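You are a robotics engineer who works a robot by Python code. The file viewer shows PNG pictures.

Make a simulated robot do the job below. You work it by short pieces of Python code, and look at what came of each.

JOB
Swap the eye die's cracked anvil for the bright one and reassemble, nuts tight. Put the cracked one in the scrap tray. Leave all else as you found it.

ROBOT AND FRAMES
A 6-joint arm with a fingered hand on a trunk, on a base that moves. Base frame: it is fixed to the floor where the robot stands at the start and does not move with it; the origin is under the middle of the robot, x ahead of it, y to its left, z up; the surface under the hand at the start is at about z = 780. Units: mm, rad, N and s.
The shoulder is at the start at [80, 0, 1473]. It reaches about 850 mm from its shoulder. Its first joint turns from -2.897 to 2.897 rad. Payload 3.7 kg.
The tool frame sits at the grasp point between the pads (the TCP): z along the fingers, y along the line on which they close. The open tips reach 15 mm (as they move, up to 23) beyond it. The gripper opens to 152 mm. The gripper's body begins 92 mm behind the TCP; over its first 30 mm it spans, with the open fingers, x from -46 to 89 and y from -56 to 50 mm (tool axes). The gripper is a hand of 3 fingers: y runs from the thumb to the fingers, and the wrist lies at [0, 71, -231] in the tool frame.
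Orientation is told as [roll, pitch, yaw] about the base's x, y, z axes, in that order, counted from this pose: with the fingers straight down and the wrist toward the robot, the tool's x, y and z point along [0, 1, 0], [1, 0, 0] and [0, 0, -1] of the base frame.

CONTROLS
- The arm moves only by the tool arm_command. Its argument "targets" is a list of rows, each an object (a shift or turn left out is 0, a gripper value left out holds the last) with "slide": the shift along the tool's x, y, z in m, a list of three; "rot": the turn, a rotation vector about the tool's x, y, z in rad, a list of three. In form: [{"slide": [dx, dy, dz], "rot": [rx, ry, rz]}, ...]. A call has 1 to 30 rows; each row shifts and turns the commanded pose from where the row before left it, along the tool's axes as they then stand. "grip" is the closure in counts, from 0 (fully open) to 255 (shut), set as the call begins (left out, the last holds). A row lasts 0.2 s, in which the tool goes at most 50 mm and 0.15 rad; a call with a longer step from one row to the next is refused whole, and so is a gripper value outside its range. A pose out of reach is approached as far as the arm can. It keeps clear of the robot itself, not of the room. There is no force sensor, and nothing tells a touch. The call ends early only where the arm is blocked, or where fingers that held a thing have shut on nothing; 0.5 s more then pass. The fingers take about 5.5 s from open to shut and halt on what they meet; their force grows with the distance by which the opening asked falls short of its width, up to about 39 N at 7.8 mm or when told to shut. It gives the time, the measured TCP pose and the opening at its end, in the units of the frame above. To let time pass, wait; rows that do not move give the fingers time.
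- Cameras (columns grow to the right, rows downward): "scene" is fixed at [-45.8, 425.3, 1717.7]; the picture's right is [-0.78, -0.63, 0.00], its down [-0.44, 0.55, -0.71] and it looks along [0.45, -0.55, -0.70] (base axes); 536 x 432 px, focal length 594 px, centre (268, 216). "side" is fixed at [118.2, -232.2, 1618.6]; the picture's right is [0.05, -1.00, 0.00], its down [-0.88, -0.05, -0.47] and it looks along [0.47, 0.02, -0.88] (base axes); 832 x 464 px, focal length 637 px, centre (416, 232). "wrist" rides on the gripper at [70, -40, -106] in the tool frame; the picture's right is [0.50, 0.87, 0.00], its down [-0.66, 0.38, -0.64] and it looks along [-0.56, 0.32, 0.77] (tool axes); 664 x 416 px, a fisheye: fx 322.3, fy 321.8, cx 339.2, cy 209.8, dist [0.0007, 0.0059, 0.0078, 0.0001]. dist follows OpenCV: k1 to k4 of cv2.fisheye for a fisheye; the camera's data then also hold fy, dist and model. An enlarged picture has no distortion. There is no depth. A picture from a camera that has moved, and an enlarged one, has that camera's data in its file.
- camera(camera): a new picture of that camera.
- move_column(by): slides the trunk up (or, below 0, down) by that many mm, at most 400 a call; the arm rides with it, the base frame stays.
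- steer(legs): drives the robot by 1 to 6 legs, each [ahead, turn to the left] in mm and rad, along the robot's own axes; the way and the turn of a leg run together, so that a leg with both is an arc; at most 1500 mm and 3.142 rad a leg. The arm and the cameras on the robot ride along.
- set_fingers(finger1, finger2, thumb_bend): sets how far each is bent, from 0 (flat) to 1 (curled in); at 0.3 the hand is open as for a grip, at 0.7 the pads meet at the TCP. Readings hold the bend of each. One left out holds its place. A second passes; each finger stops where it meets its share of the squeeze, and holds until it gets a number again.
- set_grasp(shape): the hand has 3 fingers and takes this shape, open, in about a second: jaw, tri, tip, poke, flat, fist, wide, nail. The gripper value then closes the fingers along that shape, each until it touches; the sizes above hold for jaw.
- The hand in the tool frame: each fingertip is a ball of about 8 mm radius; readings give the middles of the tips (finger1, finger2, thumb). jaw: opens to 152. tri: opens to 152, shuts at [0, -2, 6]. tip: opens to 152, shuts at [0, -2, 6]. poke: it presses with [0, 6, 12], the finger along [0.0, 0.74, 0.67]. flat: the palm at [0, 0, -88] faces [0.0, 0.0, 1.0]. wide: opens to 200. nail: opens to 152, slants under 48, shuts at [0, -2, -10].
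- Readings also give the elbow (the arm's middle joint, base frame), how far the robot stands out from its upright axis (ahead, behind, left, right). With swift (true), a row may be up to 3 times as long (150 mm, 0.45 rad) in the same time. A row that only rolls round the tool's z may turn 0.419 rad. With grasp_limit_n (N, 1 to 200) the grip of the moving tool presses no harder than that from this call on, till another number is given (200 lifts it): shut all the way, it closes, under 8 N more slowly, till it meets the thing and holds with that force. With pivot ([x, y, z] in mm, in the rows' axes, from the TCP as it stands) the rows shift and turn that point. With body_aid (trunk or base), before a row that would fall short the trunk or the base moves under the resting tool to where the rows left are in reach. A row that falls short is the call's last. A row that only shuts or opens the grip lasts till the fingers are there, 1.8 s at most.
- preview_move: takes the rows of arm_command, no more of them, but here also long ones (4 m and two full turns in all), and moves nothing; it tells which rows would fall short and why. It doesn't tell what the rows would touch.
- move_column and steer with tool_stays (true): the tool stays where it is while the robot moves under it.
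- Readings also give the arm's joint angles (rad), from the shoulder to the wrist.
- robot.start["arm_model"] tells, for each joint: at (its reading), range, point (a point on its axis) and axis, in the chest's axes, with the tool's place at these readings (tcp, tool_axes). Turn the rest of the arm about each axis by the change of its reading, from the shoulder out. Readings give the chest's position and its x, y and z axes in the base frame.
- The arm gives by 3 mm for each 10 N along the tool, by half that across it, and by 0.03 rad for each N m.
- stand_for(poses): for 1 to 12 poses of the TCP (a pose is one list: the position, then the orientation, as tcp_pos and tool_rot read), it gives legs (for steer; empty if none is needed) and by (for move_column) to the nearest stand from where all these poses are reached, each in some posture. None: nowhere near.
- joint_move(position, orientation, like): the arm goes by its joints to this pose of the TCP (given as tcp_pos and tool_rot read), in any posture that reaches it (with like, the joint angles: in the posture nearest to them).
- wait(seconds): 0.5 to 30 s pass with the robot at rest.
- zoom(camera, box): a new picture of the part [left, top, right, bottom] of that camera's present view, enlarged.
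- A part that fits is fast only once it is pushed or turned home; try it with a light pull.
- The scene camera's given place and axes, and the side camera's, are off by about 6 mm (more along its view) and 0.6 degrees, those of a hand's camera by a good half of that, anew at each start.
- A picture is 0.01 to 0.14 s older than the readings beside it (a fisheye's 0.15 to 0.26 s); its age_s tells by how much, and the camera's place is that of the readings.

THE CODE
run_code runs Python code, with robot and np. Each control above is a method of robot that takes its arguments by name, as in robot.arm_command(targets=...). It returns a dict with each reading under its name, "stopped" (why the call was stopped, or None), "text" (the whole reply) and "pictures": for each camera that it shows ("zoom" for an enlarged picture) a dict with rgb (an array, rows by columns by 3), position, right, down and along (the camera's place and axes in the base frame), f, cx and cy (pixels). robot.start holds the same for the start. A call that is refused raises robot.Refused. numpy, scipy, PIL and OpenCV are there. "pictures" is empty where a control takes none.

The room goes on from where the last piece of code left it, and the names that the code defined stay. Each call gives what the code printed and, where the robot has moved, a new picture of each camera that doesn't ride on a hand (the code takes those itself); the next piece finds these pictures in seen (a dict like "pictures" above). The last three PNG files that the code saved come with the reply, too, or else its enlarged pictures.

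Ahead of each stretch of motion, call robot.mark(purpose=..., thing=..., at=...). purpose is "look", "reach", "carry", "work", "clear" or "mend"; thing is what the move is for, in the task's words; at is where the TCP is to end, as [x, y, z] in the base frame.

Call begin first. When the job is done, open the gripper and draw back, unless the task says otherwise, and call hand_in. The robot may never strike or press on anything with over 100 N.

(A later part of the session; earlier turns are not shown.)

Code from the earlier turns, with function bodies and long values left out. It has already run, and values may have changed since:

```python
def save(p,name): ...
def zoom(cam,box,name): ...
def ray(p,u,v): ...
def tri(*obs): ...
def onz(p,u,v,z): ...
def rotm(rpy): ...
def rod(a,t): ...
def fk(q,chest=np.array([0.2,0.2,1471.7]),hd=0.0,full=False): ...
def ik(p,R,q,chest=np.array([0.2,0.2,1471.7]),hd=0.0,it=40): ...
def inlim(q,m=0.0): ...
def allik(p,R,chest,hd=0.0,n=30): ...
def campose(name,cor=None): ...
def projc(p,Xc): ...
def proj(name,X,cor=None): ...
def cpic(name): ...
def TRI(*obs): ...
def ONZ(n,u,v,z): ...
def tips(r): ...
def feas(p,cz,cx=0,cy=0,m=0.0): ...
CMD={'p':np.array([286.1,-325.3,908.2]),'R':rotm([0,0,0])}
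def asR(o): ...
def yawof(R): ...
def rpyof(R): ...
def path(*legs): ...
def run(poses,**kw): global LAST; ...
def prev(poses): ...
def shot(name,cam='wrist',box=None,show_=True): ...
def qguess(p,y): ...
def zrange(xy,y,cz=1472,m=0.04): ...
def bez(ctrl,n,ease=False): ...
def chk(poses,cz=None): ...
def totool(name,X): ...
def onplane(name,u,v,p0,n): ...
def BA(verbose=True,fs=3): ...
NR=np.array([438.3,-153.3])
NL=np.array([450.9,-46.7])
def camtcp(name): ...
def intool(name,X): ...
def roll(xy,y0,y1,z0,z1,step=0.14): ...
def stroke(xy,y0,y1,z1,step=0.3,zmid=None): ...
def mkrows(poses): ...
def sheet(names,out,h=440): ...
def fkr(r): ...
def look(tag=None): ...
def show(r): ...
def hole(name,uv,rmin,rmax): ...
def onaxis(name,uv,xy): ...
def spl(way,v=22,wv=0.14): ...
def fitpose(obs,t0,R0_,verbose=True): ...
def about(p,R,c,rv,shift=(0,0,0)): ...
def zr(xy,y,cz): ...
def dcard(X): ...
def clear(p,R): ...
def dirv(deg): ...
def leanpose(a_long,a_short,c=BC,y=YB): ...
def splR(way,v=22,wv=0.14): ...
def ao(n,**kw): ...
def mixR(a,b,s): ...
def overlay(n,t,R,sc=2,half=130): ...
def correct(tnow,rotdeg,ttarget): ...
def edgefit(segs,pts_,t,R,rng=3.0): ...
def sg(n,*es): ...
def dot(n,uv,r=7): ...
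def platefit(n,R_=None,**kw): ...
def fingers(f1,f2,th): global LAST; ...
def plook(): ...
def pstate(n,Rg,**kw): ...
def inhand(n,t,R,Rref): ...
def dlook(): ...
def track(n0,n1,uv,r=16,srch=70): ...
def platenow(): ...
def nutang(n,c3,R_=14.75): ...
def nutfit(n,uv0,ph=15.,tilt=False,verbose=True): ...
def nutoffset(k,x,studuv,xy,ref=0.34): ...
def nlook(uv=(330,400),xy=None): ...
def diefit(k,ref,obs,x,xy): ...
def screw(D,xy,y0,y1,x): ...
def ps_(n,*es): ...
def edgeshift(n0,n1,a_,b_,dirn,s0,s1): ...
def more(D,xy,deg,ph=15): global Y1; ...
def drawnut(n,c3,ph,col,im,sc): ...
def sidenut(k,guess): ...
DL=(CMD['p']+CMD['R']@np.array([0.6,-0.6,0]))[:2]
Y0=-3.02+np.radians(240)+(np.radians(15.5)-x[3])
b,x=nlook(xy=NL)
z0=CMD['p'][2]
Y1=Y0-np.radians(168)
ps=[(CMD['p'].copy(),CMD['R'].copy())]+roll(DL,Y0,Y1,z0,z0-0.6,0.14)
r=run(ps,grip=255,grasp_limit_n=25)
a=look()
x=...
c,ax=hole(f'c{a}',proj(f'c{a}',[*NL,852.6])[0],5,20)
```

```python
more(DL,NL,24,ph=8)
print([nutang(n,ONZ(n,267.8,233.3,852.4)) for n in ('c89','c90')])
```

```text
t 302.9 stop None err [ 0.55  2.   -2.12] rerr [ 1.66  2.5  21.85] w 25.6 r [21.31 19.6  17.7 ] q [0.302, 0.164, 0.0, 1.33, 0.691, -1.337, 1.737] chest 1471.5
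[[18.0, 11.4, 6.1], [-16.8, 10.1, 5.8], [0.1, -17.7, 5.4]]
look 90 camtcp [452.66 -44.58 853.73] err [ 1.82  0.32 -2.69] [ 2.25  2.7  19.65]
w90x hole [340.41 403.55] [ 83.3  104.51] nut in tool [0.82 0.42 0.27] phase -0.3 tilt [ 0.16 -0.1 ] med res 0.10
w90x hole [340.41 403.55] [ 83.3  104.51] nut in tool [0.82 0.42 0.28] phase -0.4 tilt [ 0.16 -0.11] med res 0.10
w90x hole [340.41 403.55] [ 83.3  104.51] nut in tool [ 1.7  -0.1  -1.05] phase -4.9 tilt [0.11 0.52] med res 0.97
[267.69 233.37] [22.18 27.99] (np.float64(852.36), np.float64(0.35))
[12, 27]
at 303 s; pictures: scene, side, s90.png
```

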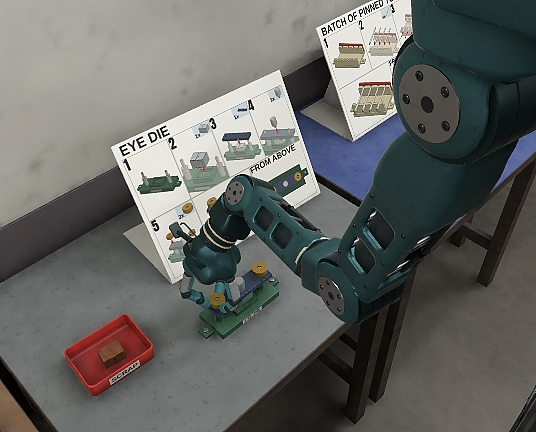

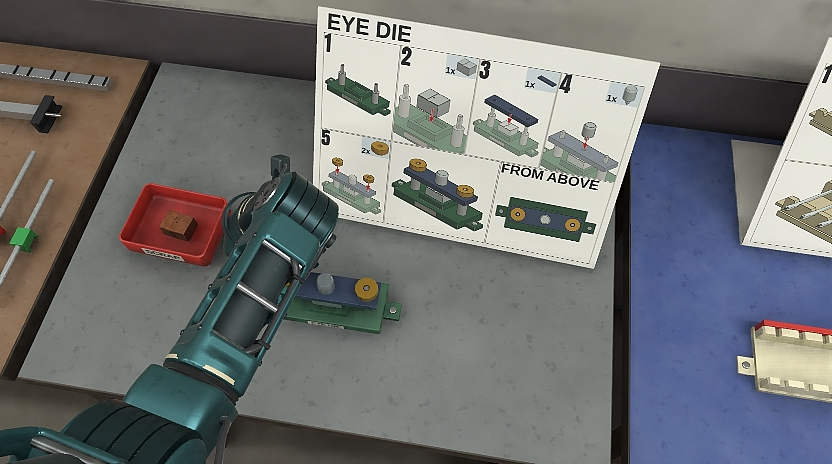

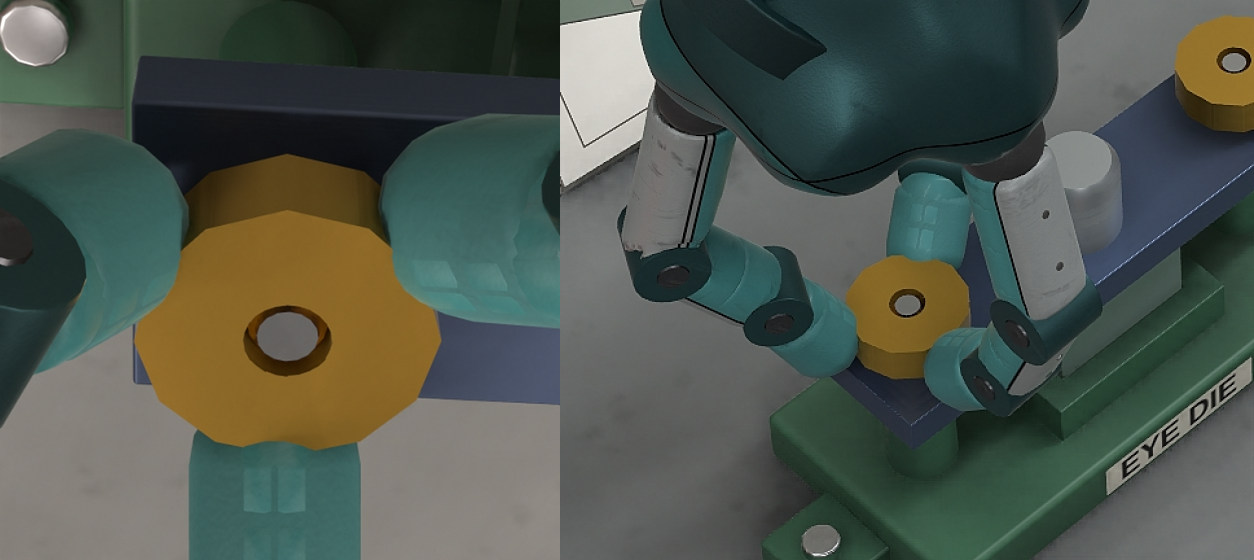

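```python
END=[330,-200,965]
robot.mark(purpose='clear',thing='left nut',at=END)
p0=CMD['p'].copy()
r=run([(p0,CMD['R'].copy())]+path((p0+[0,0,6],None,6),(p0+[0,0,36],None,15)),grip=192)
ps=spl([[*CMD['p'],Y1],[430,-60,930,Y1-0.1],[*END,-2.7]],v=28);chk(ps);prev(ps)
r=run(ps,grip=0)
if r['grip_width']<140: r=robot.wait(seconds=2.5);LAST=r;show(r)
shot('fin_c',cam='scene',box=[190,255,290,345],show_=False);shot('fin_s',cam='side',box=[255,255,400,335],show_=False);shot('fin_t',cam='scene',box=[55,305,165,400],show_=False)
sheet(['cd','fin_c','fin_t'],'f1',h=432);sheet(['sd','fin_s'],'f2',h=400)
for n,uv,xy in (('cd',(361,60),NR),('fin_c',(361,60),NR),('cd',(158,210),NL),('fin_c',(158,210),NL)):
    c,ax=hole(n,uv,5,20);print(n,c,ax,onaxis(n,c,xy))
```

```text
t 304.9 stop None err [-1.85  0.5   0.18] rerr [ 4.43 -0.58  3.86] w 37.7 r [26.14 27.99 26.8 ] q [0.304, 0.141, 0.0, 1.501, 0.672, -1.445, 1.84] chest 1471.6
######### end [ 0.89  0.02  0.    1.93  0.68 -1.72  1.99] min q4 1.63 min q6 -1.72 max|q7| 2.04 maxstep 24.9 mm 0.072 rad
every row is in reach
fingertips at the last pose, as now bent (base frame): [[329.0, -227.0, 959.0], [308.0, -185.0, 959.0], [354.0, -190.0, 959.0]]
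t 307.2 stop None err [ 0.6 -0.9 -0.2] rerr [ 2.62 -3.18  6.  ] w 152.1 r [84.83 84.16 84.3 ] q [0.892, 0.017, 0.0, 1.932, 0.688, -1.717, 1.99] chest 1471.6
cd [360.7   58.97] [15.16 21.52] (np.float64(853.09), np.float64(0.39))
fin_c [360.57  59.09] [15.19 21.76] (np.float64(853.02), np.float64(0.44))
cd [157.37 210.4 ] [18.14 22.32] (np.float64(852.58), np.float64(0.34))
fin_c [157.4  210.45] [18.13 22.3 ] (np.float64(852.55), np.float64(0.33))
at 307 s; pictures: scene, side, f1.png, f2.png
```

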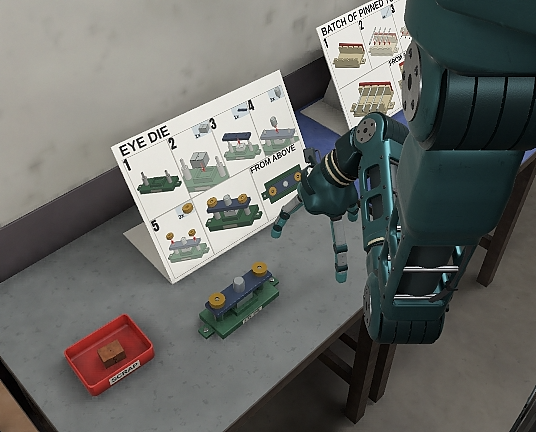

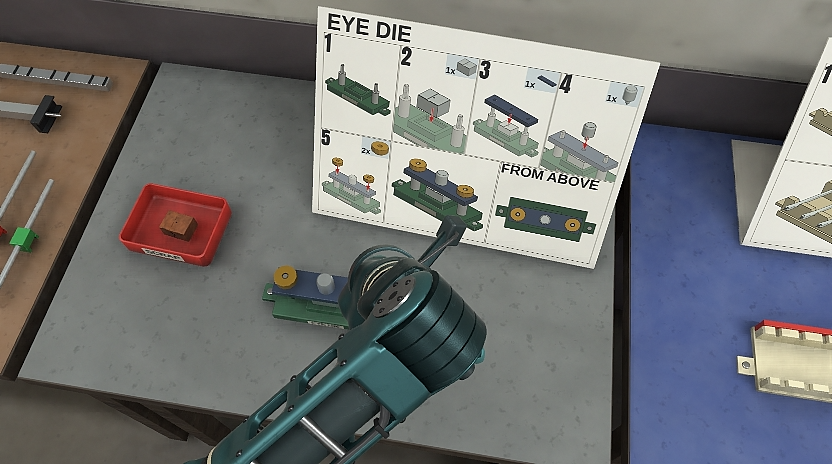

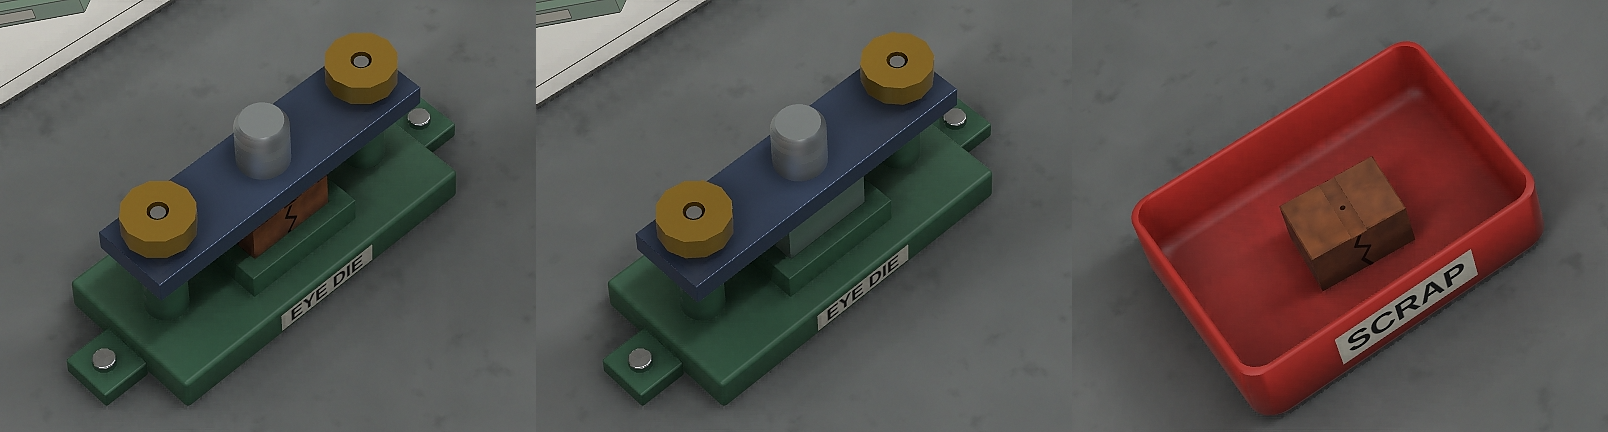

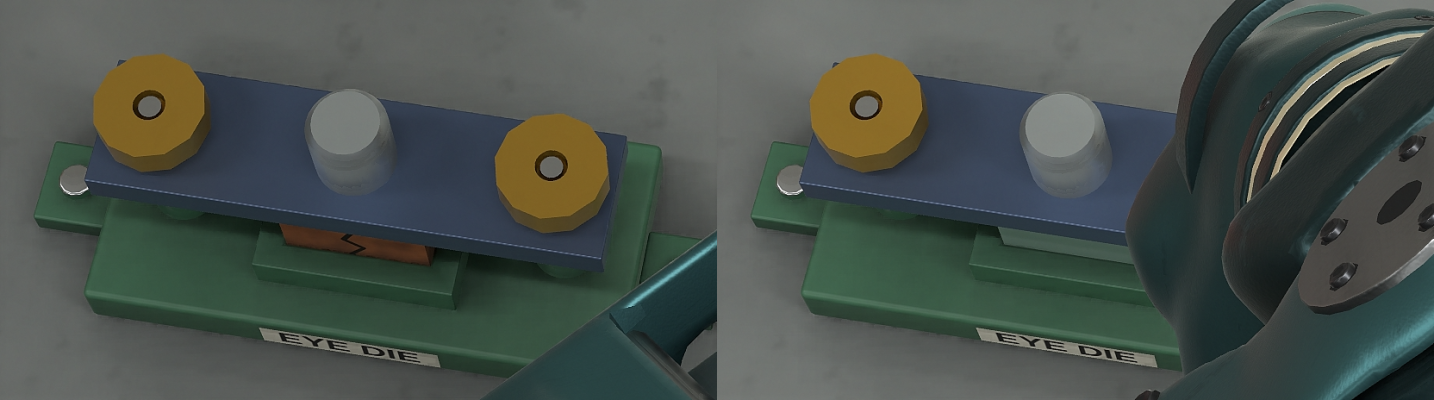

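Request:
hand_in()

```text
Handed in.
```

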